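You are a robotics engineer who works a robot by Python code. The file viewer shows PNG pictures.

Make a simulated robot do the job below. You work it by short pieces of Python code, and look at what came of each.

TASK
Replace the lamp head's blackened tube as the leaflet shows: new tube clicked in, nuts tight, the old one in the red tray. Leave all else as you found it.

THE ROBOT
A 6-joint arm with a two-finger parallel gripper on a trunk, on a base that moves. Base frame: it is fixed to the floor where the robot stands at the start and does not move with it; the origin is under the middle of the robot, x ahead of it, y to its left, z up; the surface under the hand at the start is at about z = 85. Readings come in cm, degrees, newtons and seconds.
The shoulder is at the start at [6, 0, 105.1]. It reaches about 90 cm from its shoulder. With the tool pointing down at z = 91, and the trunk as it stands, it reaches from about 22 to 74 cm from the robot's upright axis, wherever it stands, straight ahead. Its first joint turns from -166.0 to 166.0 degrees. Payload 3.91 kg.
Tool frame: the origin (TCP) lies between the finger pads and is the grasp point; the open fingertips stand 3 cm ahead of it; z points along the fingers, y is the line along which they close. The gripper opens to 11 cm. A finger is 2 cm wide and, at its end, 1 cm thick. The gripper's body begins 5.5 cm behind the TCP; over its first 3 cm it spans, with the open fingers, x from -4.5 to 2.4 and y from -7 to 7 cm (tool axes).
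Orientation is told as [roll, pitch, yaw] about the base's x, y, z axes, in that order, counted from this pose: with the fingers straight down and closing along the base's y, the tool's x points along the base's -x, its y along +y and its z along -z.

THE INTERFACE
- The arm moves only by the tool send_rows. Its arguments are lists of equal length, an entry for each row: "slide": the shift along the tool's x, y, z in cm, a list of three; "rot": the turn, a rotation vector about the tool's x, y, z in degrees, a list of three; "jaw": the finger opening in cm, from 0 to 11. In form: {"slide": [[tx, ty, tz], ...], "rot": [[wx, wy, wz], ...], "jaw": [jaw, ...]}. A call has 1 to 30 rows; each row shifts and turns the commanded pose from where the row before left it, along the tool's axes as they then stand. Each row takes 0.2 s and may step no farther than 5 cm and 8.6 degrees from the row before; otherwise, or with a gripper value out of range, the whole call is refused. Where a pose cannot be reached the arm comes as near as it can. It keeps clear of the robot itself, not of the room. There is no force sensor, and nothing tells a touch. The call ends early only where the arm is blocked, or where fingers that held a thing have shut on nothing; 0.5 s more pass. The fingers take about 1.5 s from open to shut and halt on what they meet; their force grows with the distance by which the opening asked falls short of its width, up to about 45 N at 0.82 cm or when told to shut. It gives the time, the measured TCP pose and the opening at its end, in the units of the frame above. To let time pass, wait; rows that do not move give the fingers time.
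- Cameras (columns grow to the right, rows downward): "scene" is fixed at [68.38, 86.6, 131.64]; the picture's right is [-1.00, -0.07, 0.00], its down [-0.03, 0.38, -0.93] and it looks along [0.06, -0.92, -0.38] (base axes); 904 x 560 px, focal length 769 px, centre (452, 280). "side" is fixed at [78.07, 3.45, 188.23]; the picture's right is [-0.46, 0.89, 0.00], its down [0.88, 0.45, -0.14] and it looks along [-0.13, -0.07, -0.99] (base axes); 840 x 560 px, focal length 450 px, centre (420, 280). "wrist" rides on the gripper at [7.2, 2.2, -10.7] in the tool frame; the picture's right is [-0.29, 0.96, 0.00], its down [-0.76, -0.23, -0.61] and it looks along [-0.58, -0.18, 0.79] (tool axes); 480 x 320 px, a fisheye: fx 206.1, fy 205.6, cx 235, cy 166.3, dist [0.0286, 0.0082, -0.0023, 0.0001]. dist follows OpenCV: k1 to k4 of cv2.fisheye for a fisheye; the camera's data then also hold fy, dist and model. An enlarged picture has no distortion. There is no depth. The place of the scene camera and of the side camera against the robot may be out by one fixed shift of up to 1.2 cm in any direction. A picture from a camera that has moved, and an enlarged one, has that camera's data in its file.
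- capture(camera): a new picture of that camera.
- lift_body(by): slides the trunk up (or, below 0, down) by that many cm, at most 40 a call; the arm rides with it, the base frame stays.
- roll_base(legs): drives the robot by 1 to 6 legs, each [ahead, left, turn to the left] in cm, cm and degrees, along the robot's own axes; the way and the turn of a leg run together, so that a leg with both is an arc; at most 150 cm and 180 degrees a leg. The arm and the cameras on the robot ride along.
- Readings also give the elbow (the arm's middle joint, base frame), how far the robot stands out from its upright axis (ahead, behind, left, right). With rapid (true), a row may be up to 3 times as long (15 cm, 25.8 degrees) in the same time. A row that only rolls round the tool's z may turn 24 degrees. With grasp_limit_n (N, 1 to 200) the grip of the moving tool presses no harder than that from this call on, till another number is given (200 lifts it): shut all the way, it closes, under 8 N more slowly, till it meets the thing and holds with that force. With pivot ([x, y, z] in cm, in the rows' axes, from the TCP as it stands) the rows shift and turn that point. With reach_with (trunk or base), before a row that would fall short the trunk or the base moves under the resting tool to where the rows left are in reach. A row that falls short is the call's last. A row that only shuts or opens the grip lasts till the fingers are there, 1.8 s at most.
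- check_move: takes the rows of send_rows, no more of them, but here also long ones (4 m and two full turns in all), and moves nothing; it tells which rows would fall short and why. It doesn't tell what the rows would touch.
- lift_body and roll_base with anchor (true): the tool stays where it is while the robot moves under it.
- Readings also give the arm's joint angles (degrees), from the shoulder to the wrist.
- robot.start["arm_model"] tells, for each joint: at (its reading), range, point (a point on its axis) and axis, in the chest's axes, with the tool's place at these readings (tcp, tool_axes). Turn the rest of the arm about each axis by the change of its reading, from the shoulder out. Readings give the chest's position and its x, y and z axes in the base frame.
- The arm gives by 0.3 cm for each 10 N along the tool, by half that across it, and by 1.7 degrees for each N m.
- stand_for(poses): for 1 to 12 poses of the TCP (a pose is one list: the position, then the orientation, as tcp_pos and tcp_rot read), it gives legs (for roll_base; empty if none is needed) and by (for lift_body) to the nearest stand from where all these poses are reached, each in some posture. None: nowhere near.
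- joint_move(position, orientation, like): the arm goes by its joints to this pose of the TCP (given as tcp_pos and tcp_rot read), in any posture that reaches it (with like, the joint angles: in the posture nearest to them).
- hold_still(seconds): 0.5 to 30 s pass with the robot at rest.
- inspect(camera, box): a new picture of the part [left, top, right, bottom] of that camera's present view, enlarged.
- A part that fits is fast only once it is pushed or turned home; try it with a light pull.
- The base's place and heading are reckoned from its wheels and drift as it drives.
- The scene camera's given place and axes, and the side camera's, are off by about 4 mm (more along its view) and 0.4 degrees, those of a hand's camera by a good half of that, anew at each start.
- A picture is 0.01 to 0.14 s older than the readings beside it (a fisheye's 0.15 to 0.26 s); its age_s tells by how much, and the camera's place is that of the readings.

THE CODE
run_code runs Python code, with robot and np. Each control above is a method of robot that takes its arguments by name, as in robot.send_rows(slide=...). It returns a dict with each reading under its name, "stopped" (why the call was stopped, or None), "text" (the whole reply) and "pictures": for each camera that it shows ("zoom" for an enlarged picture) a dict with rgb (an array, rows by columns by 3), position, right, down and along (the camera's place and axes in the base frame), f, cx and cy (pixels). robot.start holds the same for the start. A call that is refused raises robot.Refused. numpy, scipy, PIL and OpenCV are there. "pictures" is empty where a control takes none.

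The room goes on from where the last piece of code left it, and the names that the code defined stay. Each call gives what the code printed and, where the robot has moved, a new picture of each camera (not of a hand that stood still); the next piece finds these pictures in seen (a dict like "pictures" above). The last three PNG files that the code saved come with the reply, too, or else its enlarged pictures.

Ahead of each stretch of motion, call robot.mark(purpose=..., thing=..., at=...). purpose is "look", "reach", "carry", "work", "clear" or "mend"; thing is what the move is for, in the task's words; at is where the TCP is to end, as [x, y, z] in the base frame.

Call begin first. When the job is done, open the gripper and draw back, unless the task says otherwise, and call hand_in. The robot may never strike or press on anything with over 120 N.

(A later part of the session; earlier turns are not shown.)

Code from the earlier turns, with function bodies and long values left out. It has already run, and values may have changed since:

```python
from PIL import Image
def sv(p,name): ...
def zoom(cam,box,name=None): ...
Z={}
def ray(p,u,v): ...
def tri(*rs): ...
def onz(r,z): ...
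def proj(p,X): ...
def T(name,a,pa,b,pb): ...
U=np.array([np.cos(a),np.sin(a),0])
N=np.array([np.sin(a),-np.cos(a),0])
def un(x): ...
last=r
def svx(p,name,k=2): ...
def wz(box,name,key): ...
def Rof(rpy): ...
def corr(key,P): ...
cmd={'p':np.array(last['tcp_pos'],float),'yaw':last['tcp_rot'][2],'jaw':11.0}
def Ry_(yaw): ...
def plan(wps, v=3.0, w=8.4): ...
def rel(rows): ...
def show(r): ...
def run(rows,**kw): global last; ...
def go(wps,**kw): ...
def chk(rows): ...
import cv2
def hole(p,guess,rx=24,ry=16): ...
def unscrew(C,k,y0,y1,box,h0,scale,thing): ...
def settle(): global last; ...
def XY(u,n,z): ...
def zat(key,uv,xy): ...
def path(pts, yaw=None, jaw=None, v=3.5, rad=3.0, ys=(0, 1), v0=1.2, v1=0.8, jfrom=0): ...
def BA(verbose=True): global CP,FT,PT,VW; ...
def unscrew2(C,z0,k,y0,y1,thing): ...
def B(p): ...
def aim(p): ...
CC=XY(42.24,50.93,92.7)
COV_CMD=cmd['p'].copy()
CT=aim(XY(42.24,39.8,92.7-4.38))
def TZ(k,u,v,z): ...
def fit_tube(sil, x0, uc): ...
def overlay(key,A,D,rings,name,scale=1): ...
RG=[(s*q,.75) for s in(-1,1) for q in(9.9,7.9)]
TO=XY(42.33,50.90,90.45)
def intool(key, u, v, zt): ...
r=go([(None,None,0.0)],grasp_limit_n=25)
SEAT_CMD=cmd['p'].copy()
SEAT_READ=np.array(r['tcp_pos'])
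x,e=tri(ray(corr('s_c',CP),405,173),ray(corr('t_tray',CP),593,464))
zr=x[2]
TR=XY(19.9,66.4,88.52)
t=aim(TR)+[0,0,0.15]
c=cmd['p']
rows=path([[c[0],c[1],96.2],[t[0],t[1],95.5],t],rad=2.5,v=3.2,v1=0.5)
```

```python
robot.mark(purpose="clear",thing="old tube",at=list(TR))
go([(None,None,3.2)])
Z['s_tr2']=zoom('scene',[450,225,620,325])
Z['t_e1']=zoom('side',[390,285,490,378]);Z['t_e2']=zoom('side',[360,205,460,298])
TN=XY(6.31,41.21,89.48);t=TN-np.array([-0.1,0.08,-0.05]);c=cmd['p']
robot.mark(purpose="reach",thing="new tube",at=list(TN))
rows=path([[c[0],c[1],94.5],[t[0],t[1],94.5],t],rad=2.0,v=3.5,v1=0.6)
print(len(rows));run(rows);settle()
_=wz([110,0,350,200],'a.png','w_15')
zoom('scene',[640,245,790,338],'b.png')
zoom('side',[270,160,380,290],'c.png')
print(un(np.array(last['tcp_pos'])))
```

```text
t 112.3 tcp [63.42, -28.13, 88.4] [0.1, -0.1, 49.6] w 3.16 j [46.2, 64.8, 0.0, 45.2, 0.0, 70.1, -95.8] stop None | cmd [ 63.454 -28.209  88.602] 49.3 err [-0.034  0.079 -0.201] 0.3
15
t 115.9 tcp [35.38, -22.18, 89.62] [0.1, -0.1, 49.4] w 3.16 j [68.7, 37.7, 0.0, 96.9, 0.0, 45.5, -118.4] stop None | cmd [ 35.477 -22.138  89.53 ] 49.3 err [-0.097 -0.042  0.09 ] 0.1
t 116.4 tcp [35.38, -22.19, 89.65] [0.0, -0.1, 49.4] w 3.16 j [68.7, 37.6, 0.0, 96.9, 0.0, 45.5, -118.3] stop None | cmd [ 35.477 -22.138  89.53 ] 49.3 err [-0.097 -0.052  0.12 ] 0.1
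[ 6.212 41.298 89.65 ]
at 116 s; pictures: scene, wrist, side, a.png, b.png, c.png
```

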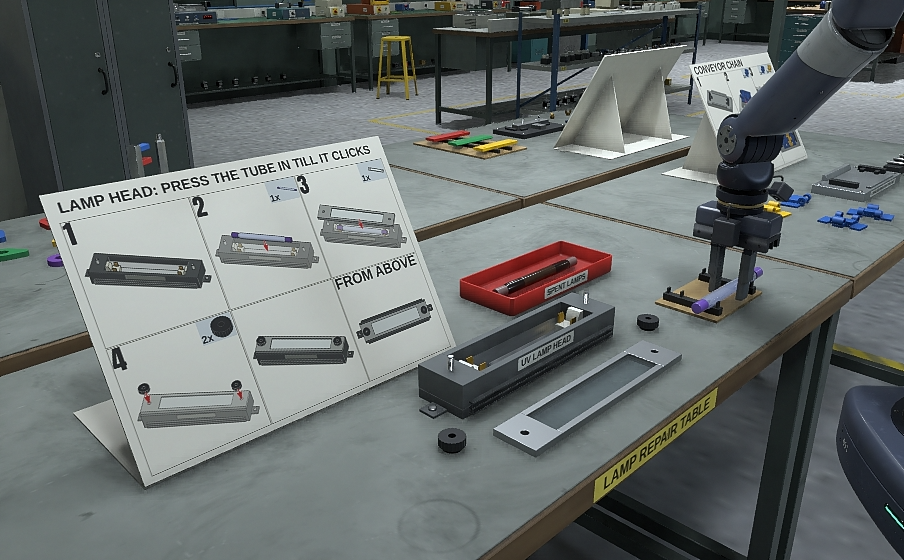

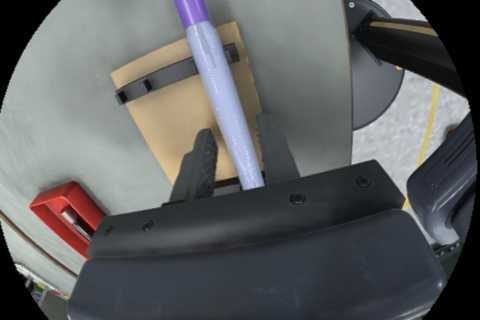

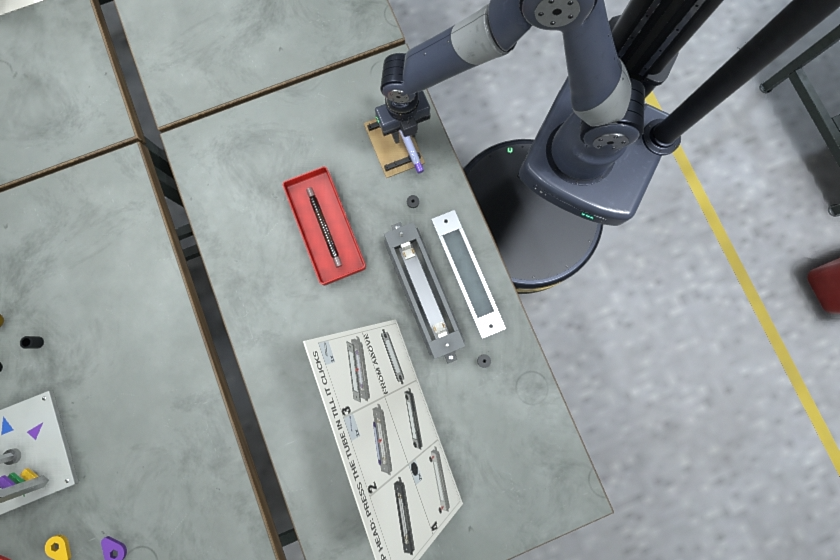

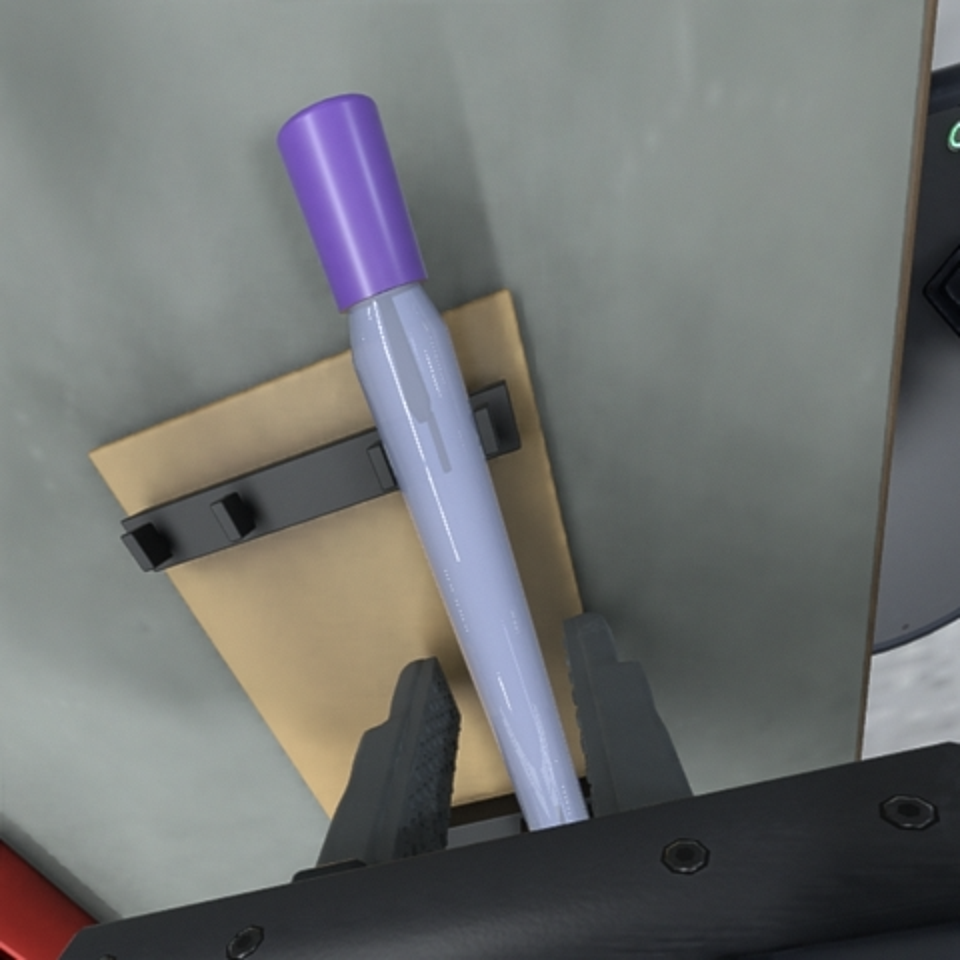

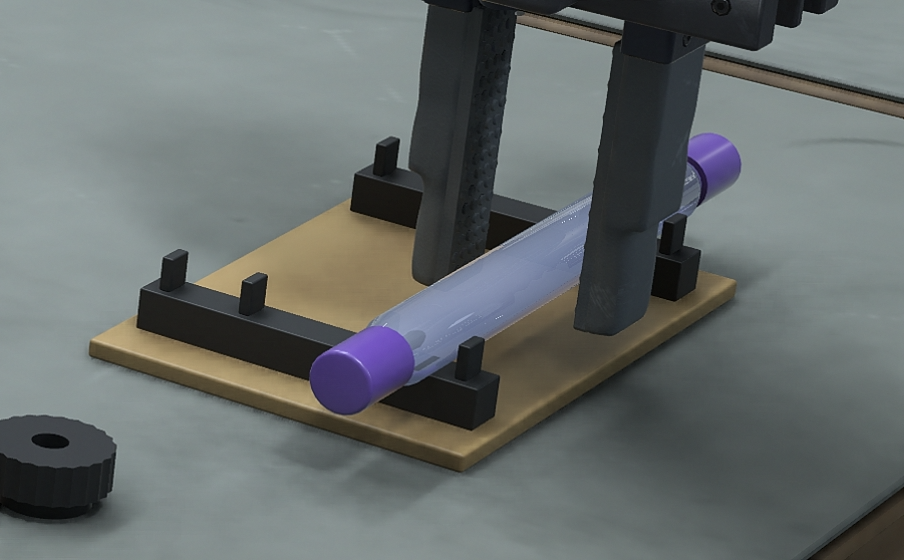

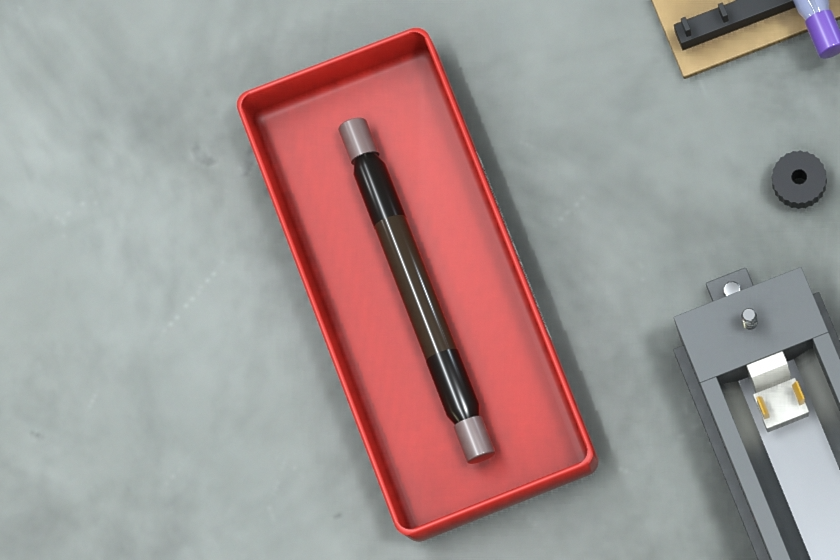

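```python
t=cmd['p']-0.1*N+np.array([0,0,-0.1])
r=go([(t,None,2.6),(None,None,0.0)],grasp_limit_n=25)
assert 1.4<r['width']<2.0
robot.mark(purpose="carry",thing="new tube",at=list(TO+[0,0,2]))
c=cmd['p'];s=SEAT_CMD
rows=path([[c[0],c[1],96.5],[s[0],s[1],96.5],s+[0,0,2.1]],rad=2.0,v=3.5,v0=0.8,v1=0.5)
print(len(rows),[(round(un(q[0])[0],1),round(un(q[0])[1],1),round(q[0][2],1)) for q in rows][-8:]);run(rows);settle()
_=wz([110,0,350,200],'a.png','w_16')
Z['s_16']=zoom('scene',[440,270,620,390],'b.png')
Z['t_16']=zoom('side',[390,285,490,378],'c.png')
print(un(np.array(last['tcp_pos'])),un(SEAT_READ))
```

```text
t 117.8 tcp [35.24, -22.05, 89.31] [0.1, -0.1, 49.4] w 1.66 j [68.8, 37.7, 0.0, 97.1, 0.0, 45.3, -118.3] stop None | cmd [ 35.401 -22.073  89.43 ] 49.3 err [-0.161  0.023 -0.12 ] 0.1
18 [(np.float64(31.3), np.float64(48.0), np.float64(96.5)), (np.float64(34.5), np.float64(48.9), np.float64(96.5)), (np.float64(37.6), np.float64(49.7), np.float64(96.5)), (np.float64(40.2), np.float64(50.4), np.float64(96.5)), (np.float64(42.1), np.float64(50.9), np.float64(95.7)), (np.float64(42.3), np.float64(51.0), np.float64(94.2)), (np.float64(42.3), np.float64(51.0), np.float64(93.1)), (np.float64(42.3), np.float64(51.0), np.float64(92.6))]
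t 122.4 tcp [66.17, -0.89, 92.53] [0.1, -0.1, 49.4] w 1.66 j [21.0, 42.8, 0.0, 80.1, 0.1, 57.1, -70.7] stop None | cmd [66.273 -1.123 92.6  ] 49.3 err [-0.103  0.233 -0.07 ] 0.1
t 122.9 tcp [66.16, -0.89, 92.51] [0.1, 0.0, 49.4] w 1.66 j [21.0, 42.8, 0.0, 80.1, 0.1, 57.1, -70.7] stop None | cmd [66.273 -1.123 92.6  ] 49.3 err [-0.113  0.233 -0.09 ] 0.1
[42.424 50.776 92.51 ] [42.264 50.912 90.39 ]
at 123 s; pictures: scene, wrist, side, a.png, b.png, c.png
```

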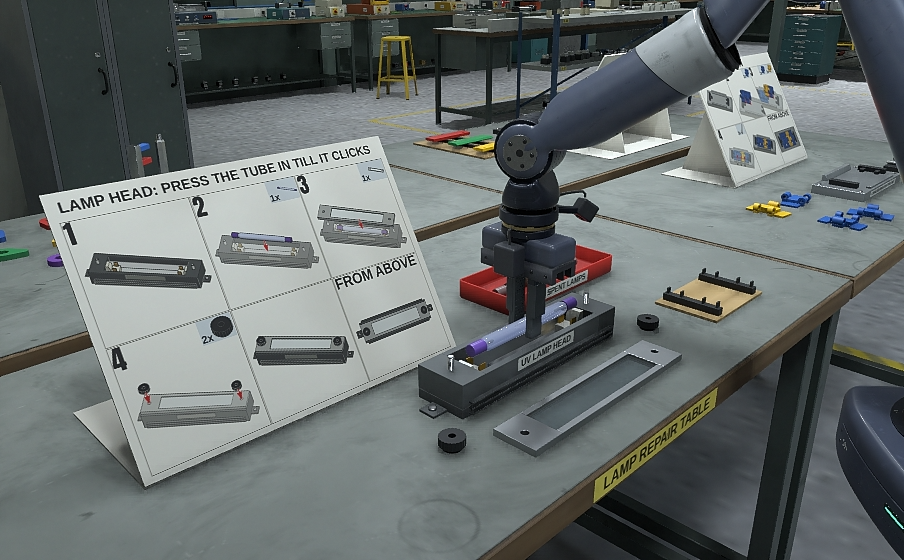

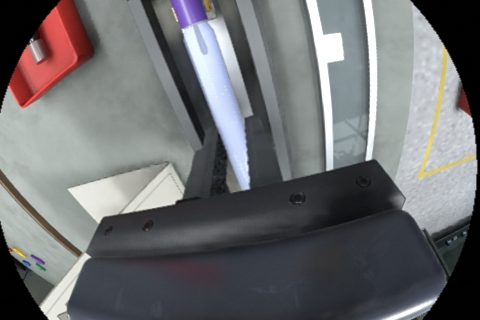

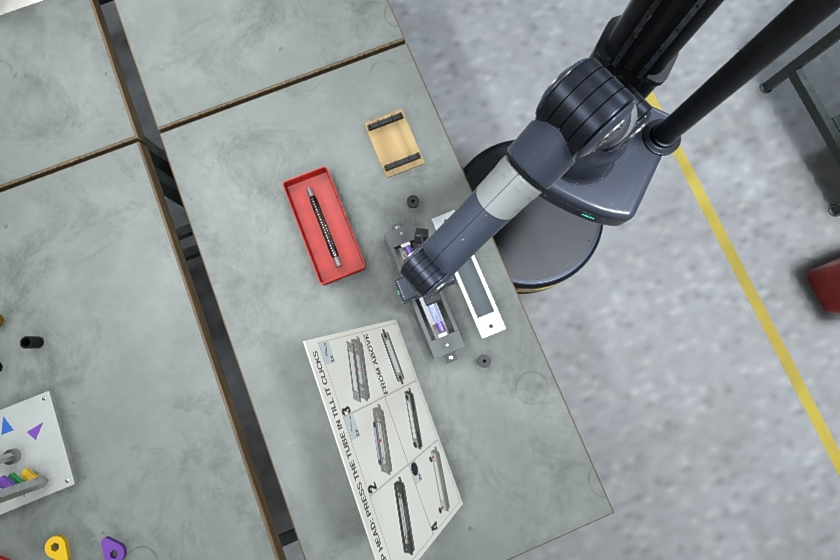

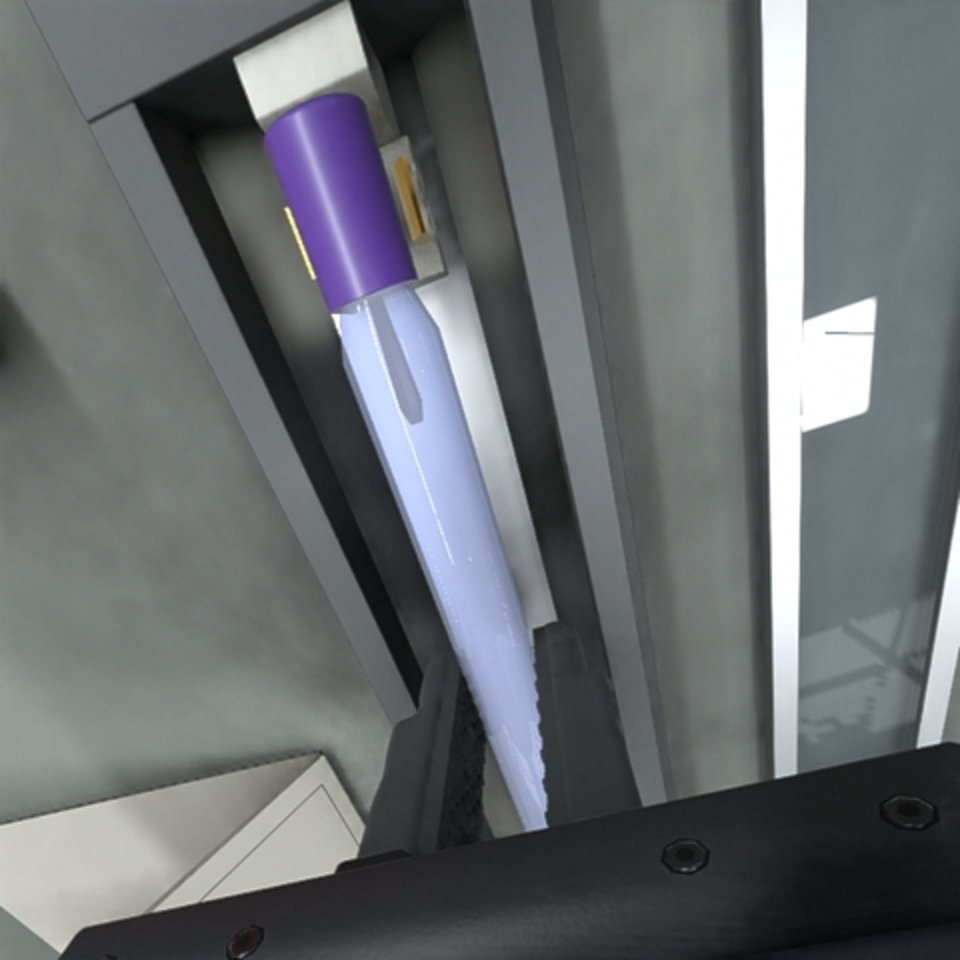

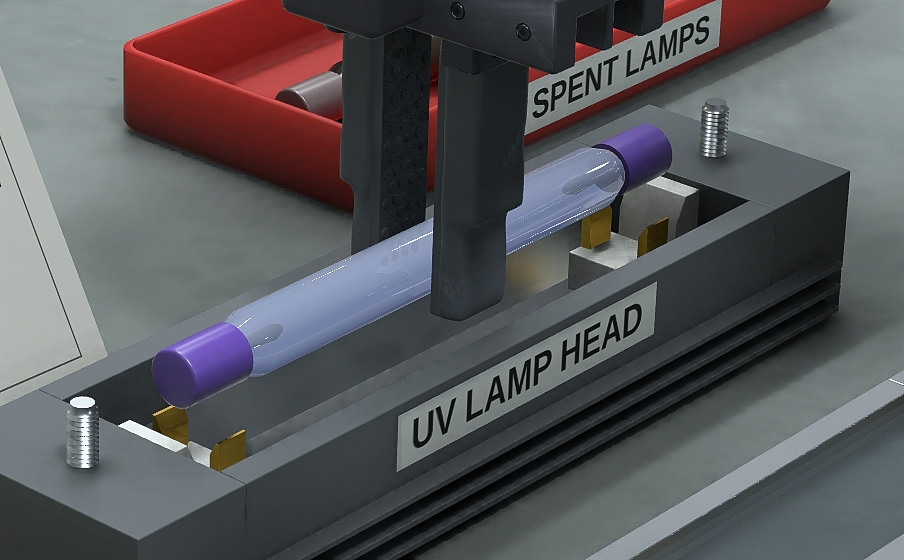

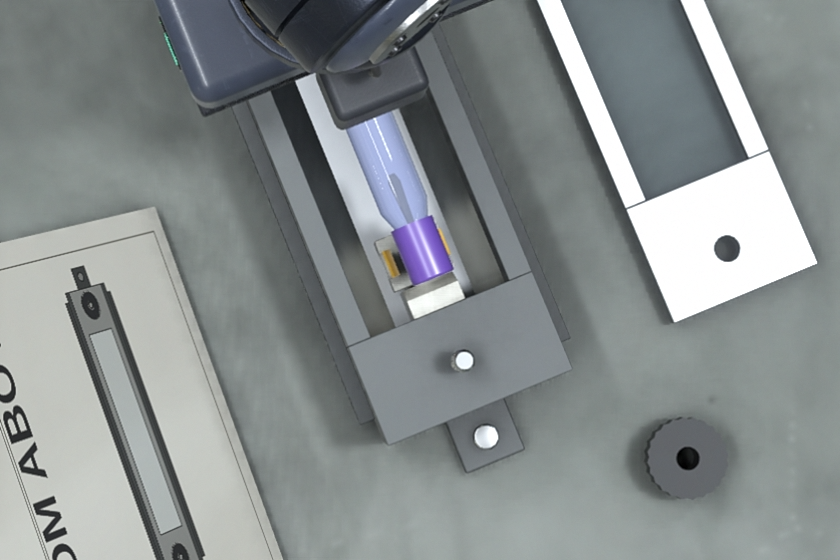

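```python
print('side new',(TZ('t_16',391,231,90.65)+TZ('t_16',430,215,90.65))/2,'old',(TZ('t_o1',386,233,88.55)+TZ('t_o1',424,218,88.55))/2)
for a_,b_ in [((63,55),(135,102)),((8,82),(89,123))]:
    print(intool('w_seat',*a_,0.87),intool('w_16',*b_,2.97))
print(intool('w_seat',444,267,2.6),intool('w_16',446,273,4.7))
print(intool('w_seat',311,786,5.2),intool('w_16',321,749,7.3))
overlay('s_16',XY(42.33,50.9,90.65),U-0.003*N,RG,'a.png')
overlay('t_16',XY(42.33,50.9,90.65),U-0.003*N,RG,'b.png')
overlay('t_o1',XY(42.33,50.9,88.55),U-0.003*N,RG,'c.png')
```

```text
side new [50.267 50.751 90.65 ] old [50.203 50.837 88.55 ]
[11.104 -2.683  0.87 ] [11.226 -2.77   2.97 ]
[11.121 -3.551  0.87 ] [11.247 -3.625  2.97 ]
[7.903 1.231 2.6  ] [8.049 1.121 4.7  ]
[-3.761 -8.422  5.2  ] [-3.516 -8.515  7.3  ]
at 123 s; pictures: a.png, b.png, c.png
```

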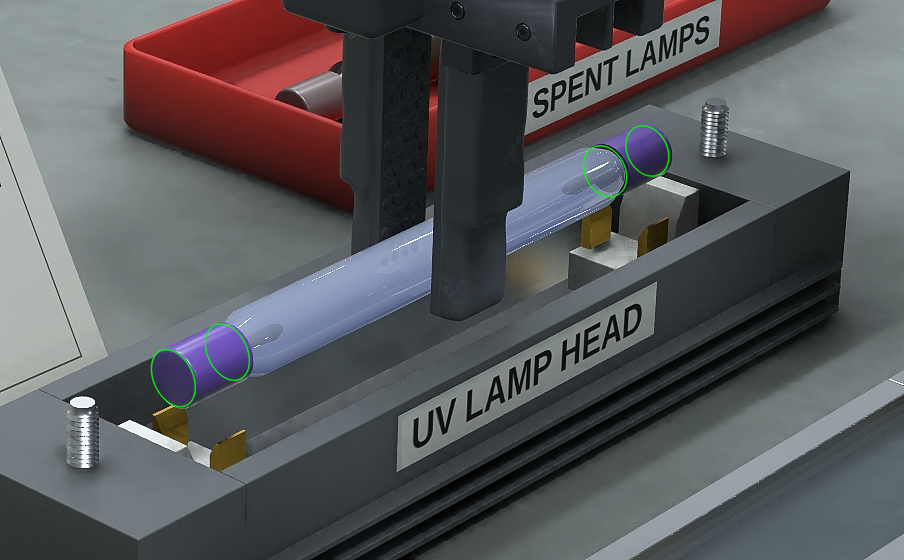

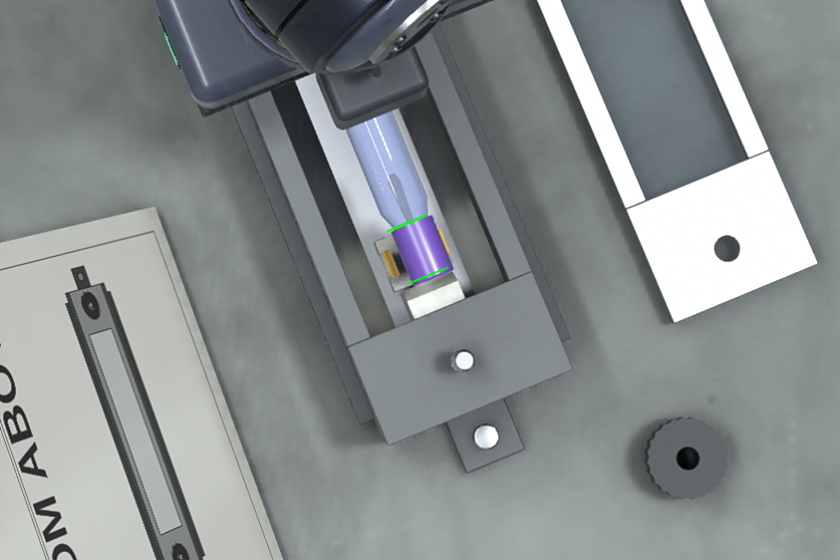

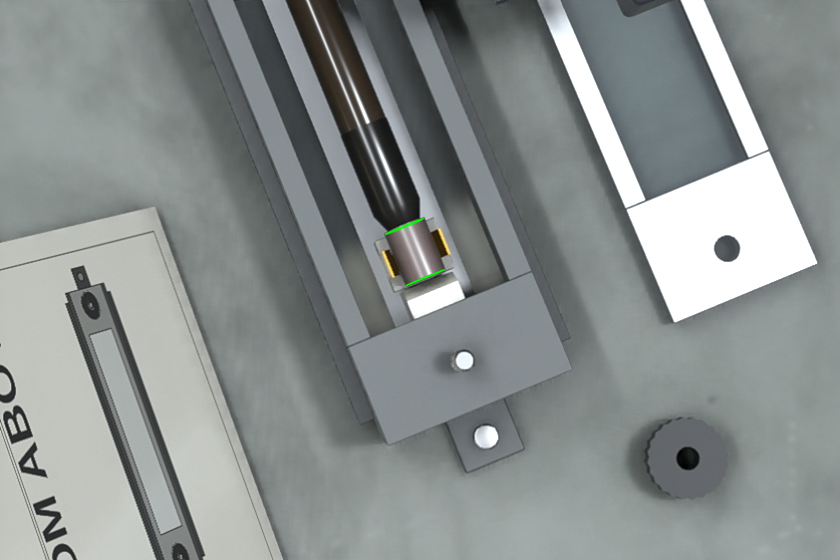

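```python
s=SEAT_CMD-0.08*U+0.08*N
robot.mark(purpose="work",thing="new tube",at=list(TO))
go([(s+[0,0,1.0],None,None,0.55),(s+[0,0,-0.6],None,None,0.27)]);settle()
_=wz([110,0,350,200],'a.png','w_17')
Z['s_17']=zoom('scene',[470,270,570,363],'b.png')
sv(Z['s_seat'],'c.png')
print(un(np.array(last['tcp_pos'])),un(SEAT_READ))
```

```text
t 124.9 tcp [66.18, -1.15, 90.39] [0.0, -0.1, 49.4] w 1.66 j [21.3, 45.2, 0.0, 80.6, 0.2, 54.2, -70.9] stop None | cmd [66.282 -1.236 89.9  ] 49.3 err [-0.102  0.086  0.49 ] 0.1
t 125.4 tcp [66.19, -1.15, 90.39] [0.0, -0.1, 49.4] w 1.66 j [21.3, 45.2, 0.0, 80.6, 0.2, 54.2, -70.9] stop None | cmd [66.282 -1.236 89.9  ] 49.3 err [-0.092  0.086  0.49 ] 0.1
[42.246 50.968 90.39 ] [42.264 50.912 90.39 ]
at 125 s; pictures: scene, wrist, side, a.png, b.png, c.png
```

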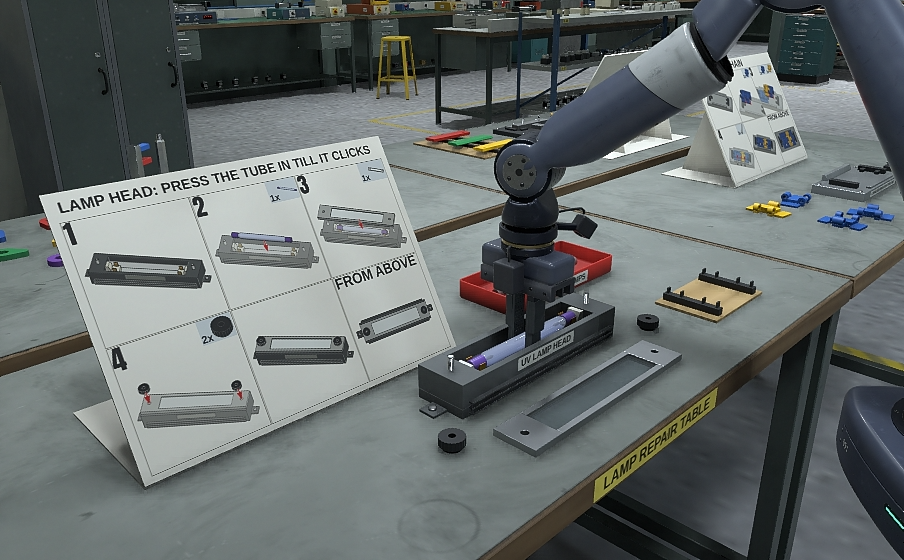

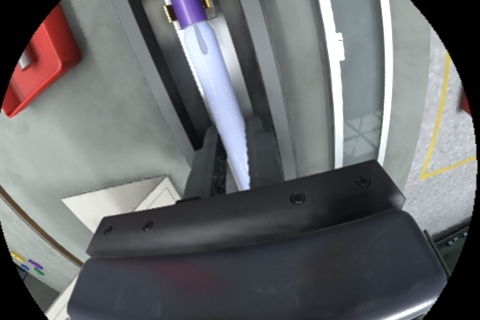

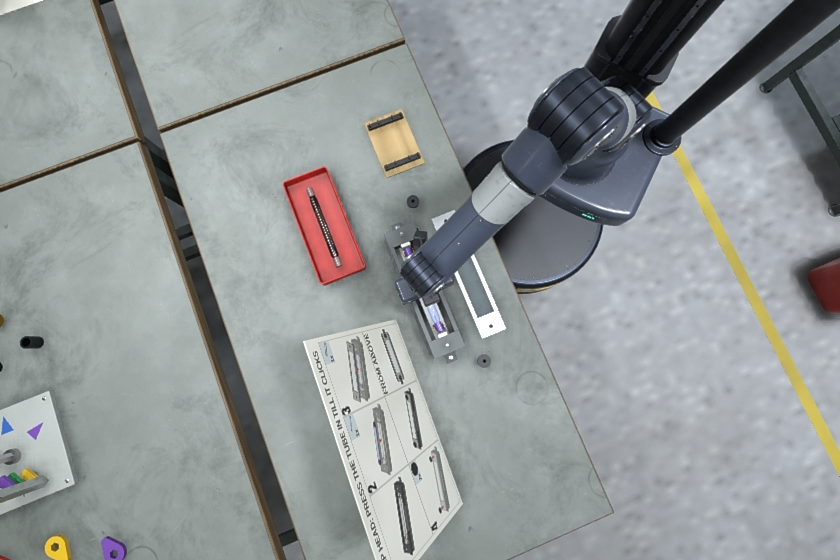

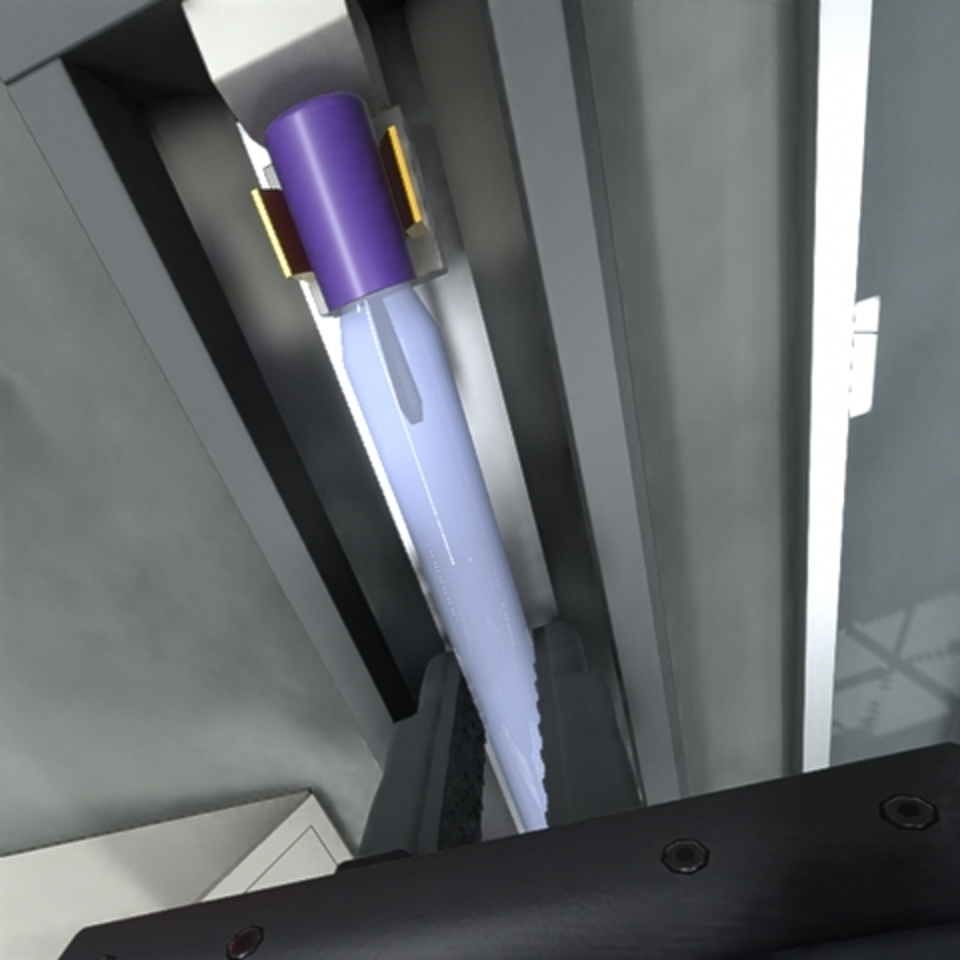

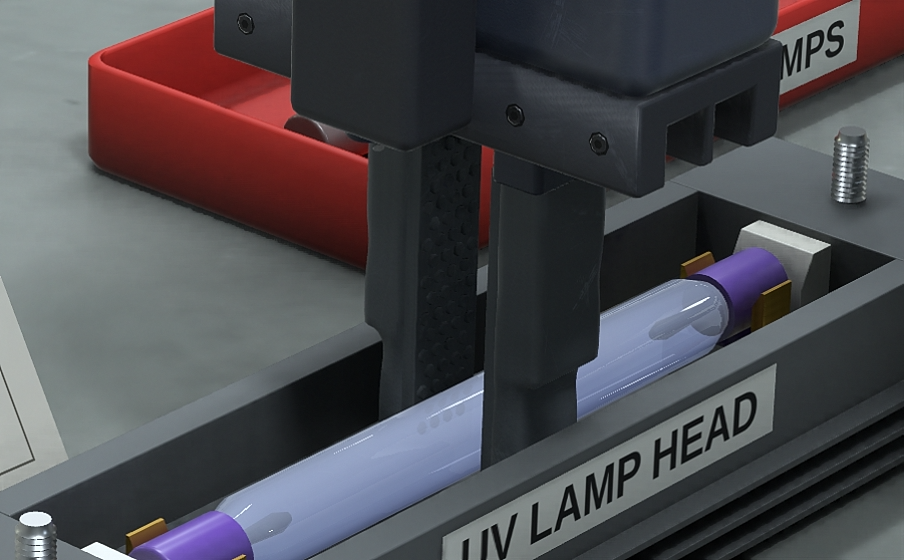

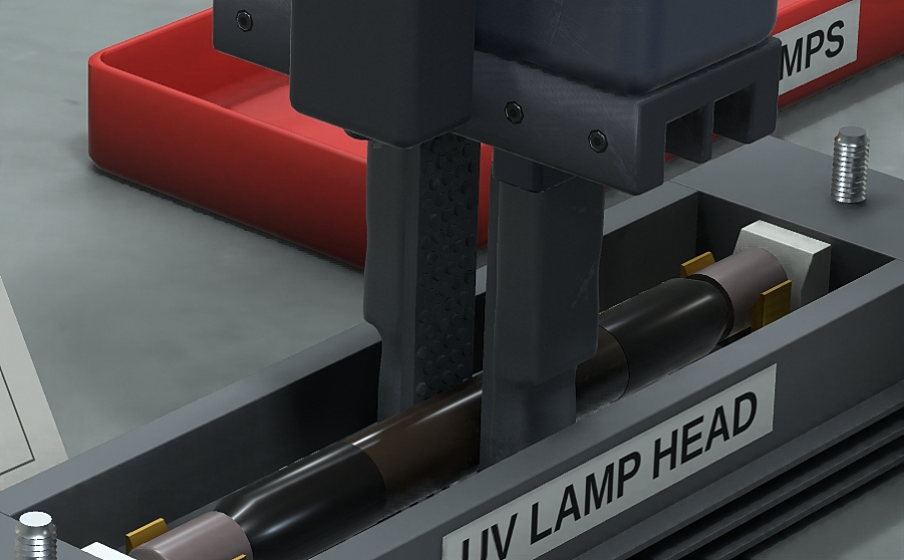

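```python
def capc(p,box):
    im=np.asarray(p['rgb']).astype(float)[box[1]:box[3],box[0]:box[2]]
    m=(im[...,2]-im[...,1]>35)&(im[...,0]-im[...,1]>12);yy,xx=np.nonzero(m);return np.array([xx.mean()+box[0],yy.mean()+box[1],m.sum(),yy.min()+box[1]])
robot.mark(purpose="work",thing="new tube",at=list(TO))
go([(s+[0,0,0.13],None,None,0.25)]);settle()
Z['s_18']=zoom('scene',[470,270,570,363],'b.png')
for k in('s_17','s_18'):print(capc(Z[k],(680,235,800,345)),capc(Z[k],(120,495,260,560)))
_=wz([110,0,350,200],'a.png','w_18')
```

```text
t 126.3 tcp [66.2, -1.14, 90.39] [0.1, -0.1, 49.4] w 1.66 j [21.3, 45.0, 0.0, 80.7, 0.2, 54.3, -71.0] stop None | cmd [66.282 -1.236 90.63 ] 49.3 err [-0.082  0.096 -0.24 ] 0.1
t 126.8 tcp [66.2, -1.13, 90.39] [0.1, -0.1, 49.4] w 1.66 j [21.3, 45.0, 0.0, 80.8, 0.2, 54.2, -71.0] stop None | cmd [66.282 -1.236 90.63 ] 49.3 err [-0.082  0.106 -0.24 ] 0.1
[ 741.621  271.315 2151.     248.   ] [ 200.787  539.624 3543.     511.   ]
[ 740.983  271.523 2155.     248.   ] [ 200.104  539.576 3532.     511.   ]
at 127 s; pictures: scene, wrist, side, b.png, a.png
```

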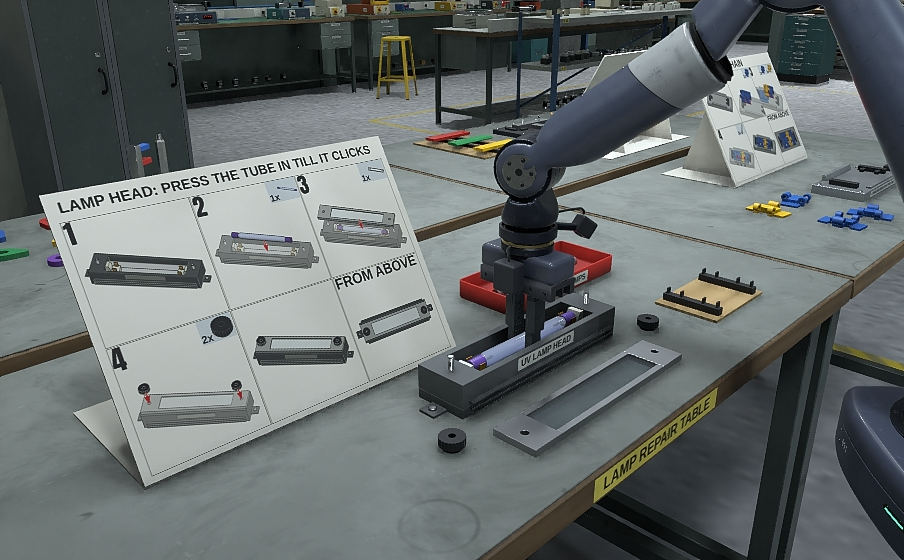

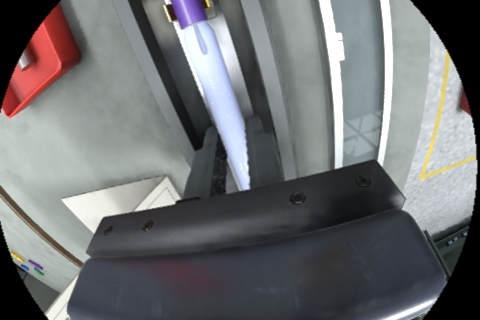

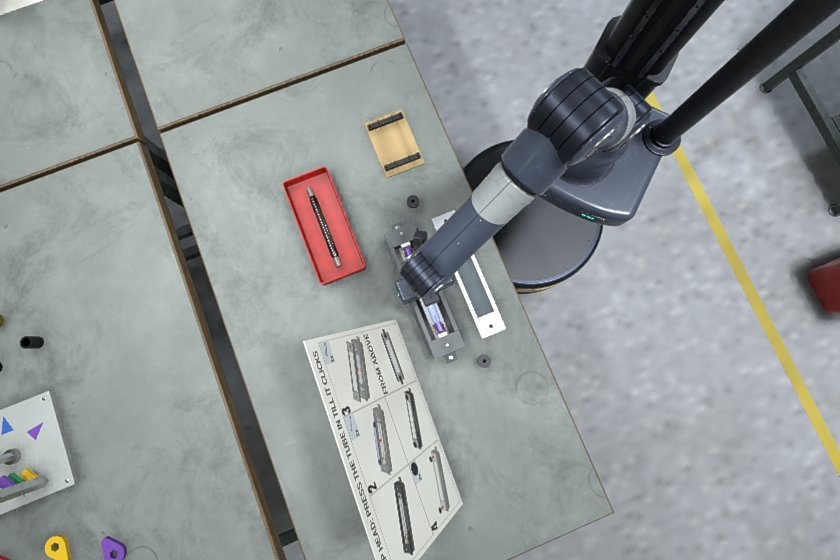

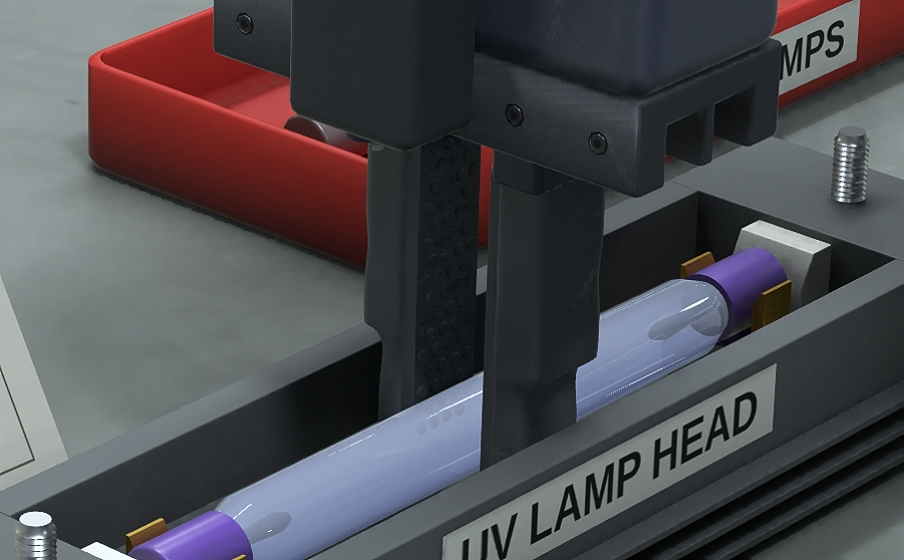

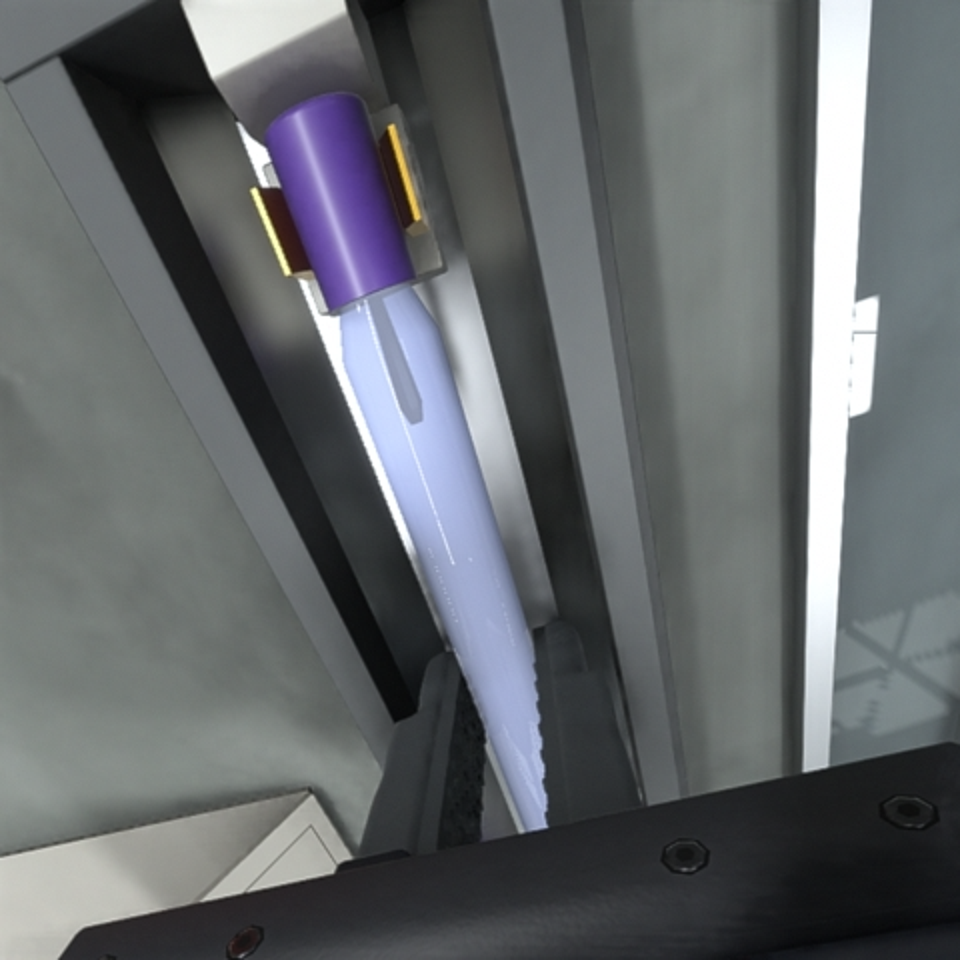

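```python
robot.mark(purpose="clear",thing="new tube",at=list(TO+[0,0,4]))
go([(None,None,2.45)])
robot.mark(purpose="reach",thing="cover",at=list(CT))
c=cmd['p']
rows=path([[c[0],c[1],95.3],[CT[0],CT[1],95.3],CT],yaw=49.35,rad=2.0,v=2.5,v1=0.5)
k0=[i for i,q in enumerate(rows) if q[0][2]>94.2][0]
rows=[(q[0],q[1],7.3 if i>k0 else 2.45) for i,q in enumerate(rows)]
print([(round(float(q[0][2]),1),q[2]) for q in rows]);run(rows)
Z['t_n']=zoom('side',[380,230,480,345],'c.png')
r=go([(None,None,0.0)],grasp_limit_n=35)
assert 5.4<r['width']<6.0
robot.mark(purpose="carry",thing="cover",at=list(CC))
c=cmd['p'];s=COV_CMD
rows=path([[c[0],c[1],97.0],[s[0],s[1],97.0],s+[0,0,2.15]],rad=2.0,v=2.5,v0=0.8,v1=0.5)
run(rows);settle()
_=wz([110,0,350,200],'a.png','w_19')
Z['s_19']=zoom('scene',[405,270,635,425],'b.png')
```

```text
t 127.4 tcp [65.94, -1.22, 90.53] [0.1, -0.1, 49.4] w 2.48 j [21.4, 44.8, 0.0, 80.7, 0.2, 54.5, -71.1] stop None | cmd [66.282 -1.236 90.63 ] 49.3 err [-0.342  0.016 -0.1  ] 0.1
[(92.2, 2.45), (94.4, 2.45), (95.3, 7.3), (95.3, 7.3), (95.3, 7.3), (95.3, 7.3), (93.7, 7.3), (91.6, 7.3), (89.9, 7.3), (88.9, 7.3), (88.3, 7.3)]
t 130.0 tcp [57.49, 6.05, 88.21] [0.0, -0.1, 49.4] w 7.36 j [16.0, 36.3, 0.0, 103.0, 0.2, 40.7, -65.7] stop None | cmd [57.869  5.974 88.346] 49.35 err [-0.379  0.076 -0.136] 0.05
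t 131.1 tcp [57.54, 6.08, 88.24] [0.1, -0.1, 49.5] w 5.87 j [15.9, 36.3, 0.0, 102.9, 0.1, 40.8, -65.6] stop None | cmd [57.869  5.974 88.346] 49.35 err [-0.329  0.106 -0.106] 0.15
t 133.7 tcp [66.15, -1.12, 94.81] [0.2, 0.0, 49.5] w 5.87 j [21.3, 40.8, 0.0, 78.9, 0.1, 60.3, -71.0] stop None | cmd [66.313 -1.276 94.876] 49.35 err [-0.163  0.156 -0.066] 0.15
t 134.2 tcp [66.12, -1.11, 94.76] [0.1, 0.0, 49.5] w 5.87 j [21.3, 40.8, 0.0, 79.0, 0.1, 60.2, -71.0] stop None | cmd [66.313 -1.276 94.876] 49.35 err [-0.193  0.166 -0.116] 0.15
at 134 s; pictures: scene, wrist, side, c.png, a.png, b.png
```

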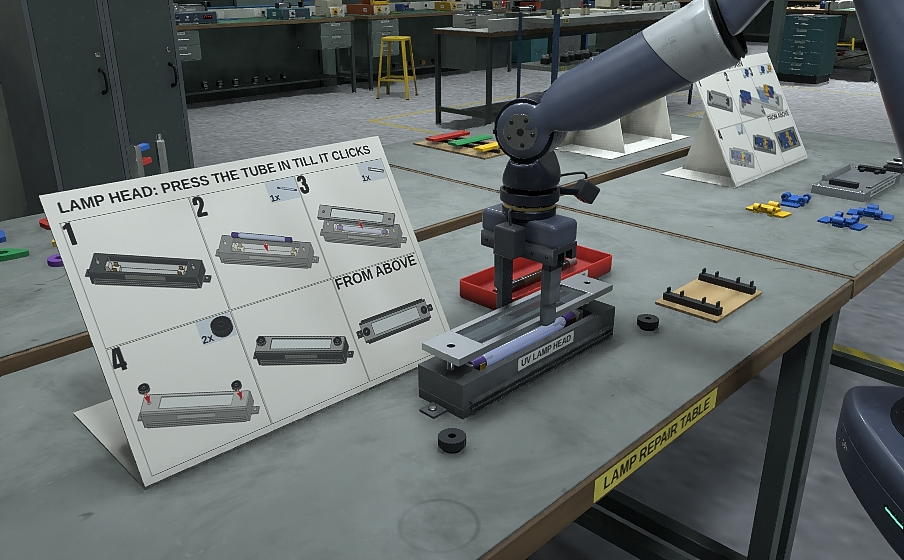

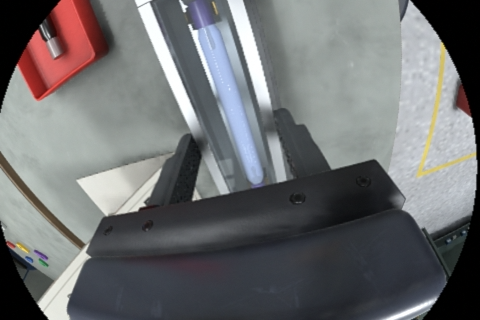

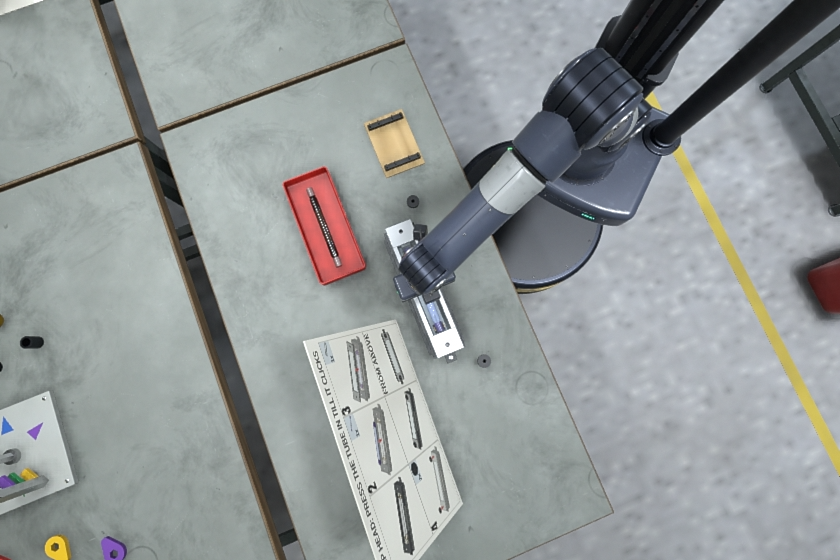

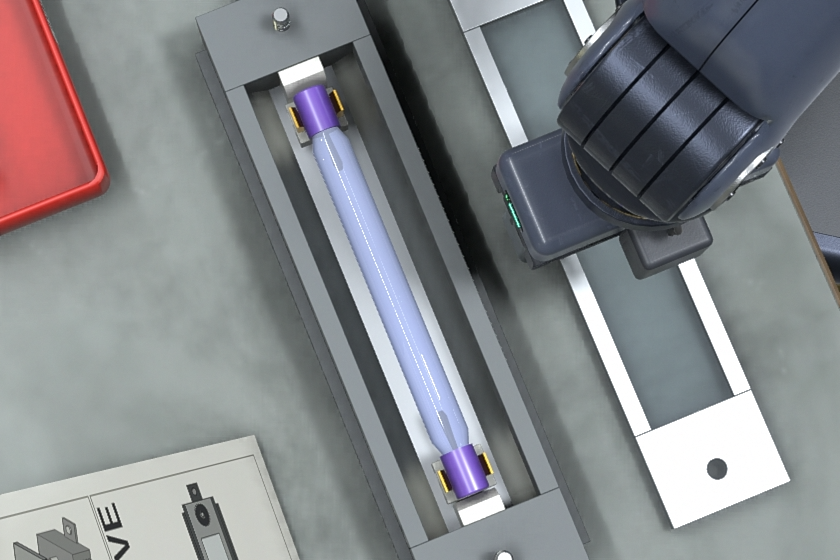

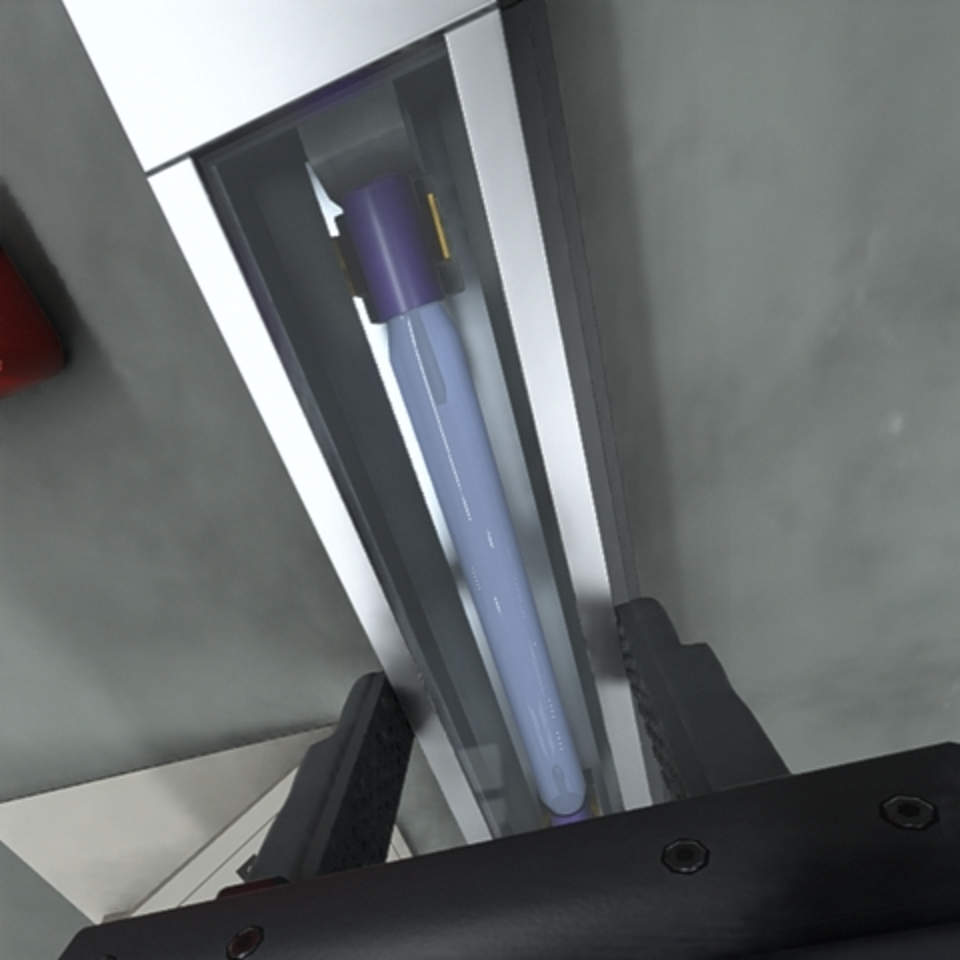

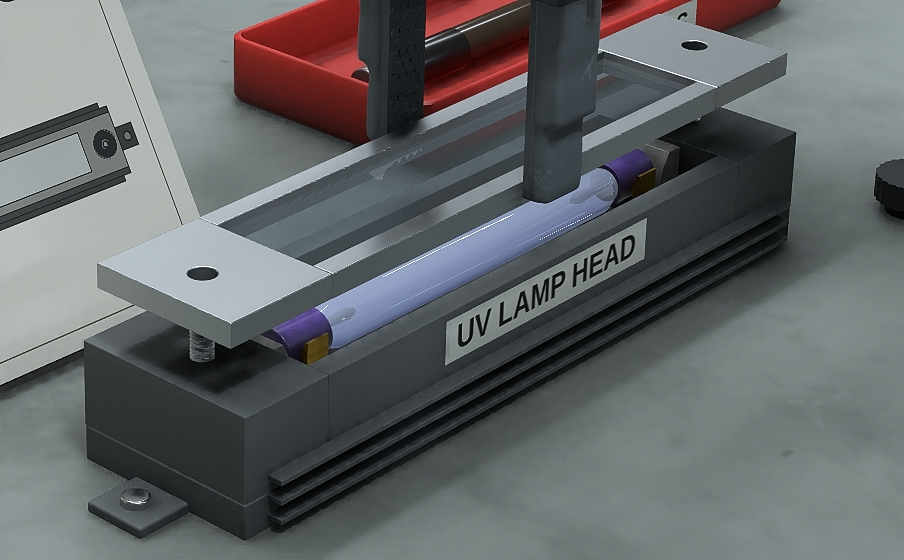

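```python
BX={'s1':[410,320,510,413],'s2':[540,250,640,343],'t1':[390,285,490,378],'t2':[360,205,460,298]}
for k,cam in [('s1','scene'),('s2','scene'),('t1','side'),('t2','side')]: Z[k[0]+'_h'+k[1]]=zoom(cam,BX[k])
def crop(key,c,r=40,k=5,marks=()):
    u,v=int(c[0]),int(c[1]);im=np.asarray(Z[key]['rgb']).astype(np.uint8)[v-r:v+r,u-r:u+r]
    im=cv2.resize(im,None,fx=k,fy=k,interpolation=cv2.INTER_CUBIC);p=corr(key,CP)
    for C,rad in marks:
        pts=(np.array([proj(p,C+rad*np.array([np.cos(t),np.sin(t),0])) for t in np.linspace(0,2*np.pi,60)])-[u-r,v-r])*k-0.5
        cv2.polylines(im,[np.round(pts*16).astype(np.int32)],True,(0,255,0),1,cv2.LINE_AA,4)
    return im
ims=[]
for i in '12':
    H=np.r_[PT['st'+i][:2],92.55]
    ims.append(np.hstack([crop(c+'_h'+i,proj(corr(c+'_h'+i,CP),H),marks=[(H,0.48)]) for c in 'st']))
    g=proj(corr('s_h'+i,CP),H);print(g,hole(Z['s_h'+i],g,36,22))
Image.fromarray(np.vstack(ims)).save('a.png')
```

```text
[396.233 151.94 ] [397.664 155.54  920.913]
[433.994 195.14 ] [434.375 197.113 506.657]
at 134 s; pictures: a.png
```

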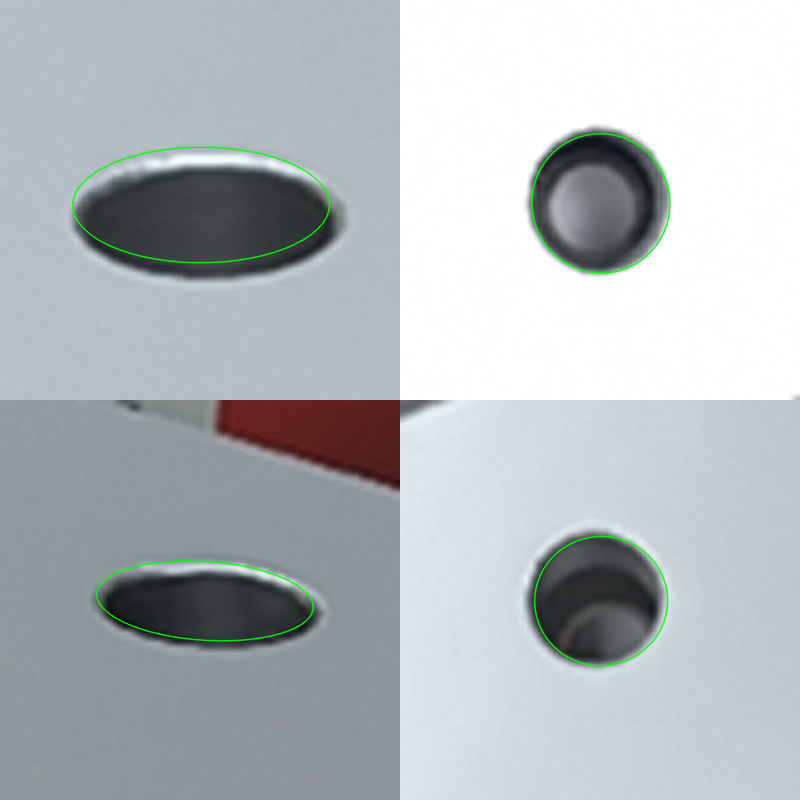

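```python
robot.mark(purpose="carry",thing="cover",at=list(CC))
go([(COV_CMD+[0.02,0,-0.08],None,None,0.45)])
Z['s_20']=zoom('scene',[405,270,635,425],'a.png')
d=np.abs(np.asarray(Z['s_20']['rgb']).astype(float)-np.asarray(Z['s_head']['rgb']))
Image.fromarray(np.clip(d*3,0,255).astype(np.uint8)).save('b.png')
```

```text
t 135.6 tcp [66.03, -1.2, 92.68] [0.1, 0.0, 49.6] w 5.87 j [21.4, 42.7, 0.0, 80.0, 0.1, 57.3, -71.1] stop None | cmd [66.333 -1.276 92.646] 49.35 err [-0.303  0.076  0.034] 0.25
at 136 s; pictures: scene, wrist, side, a.png, b.png
```

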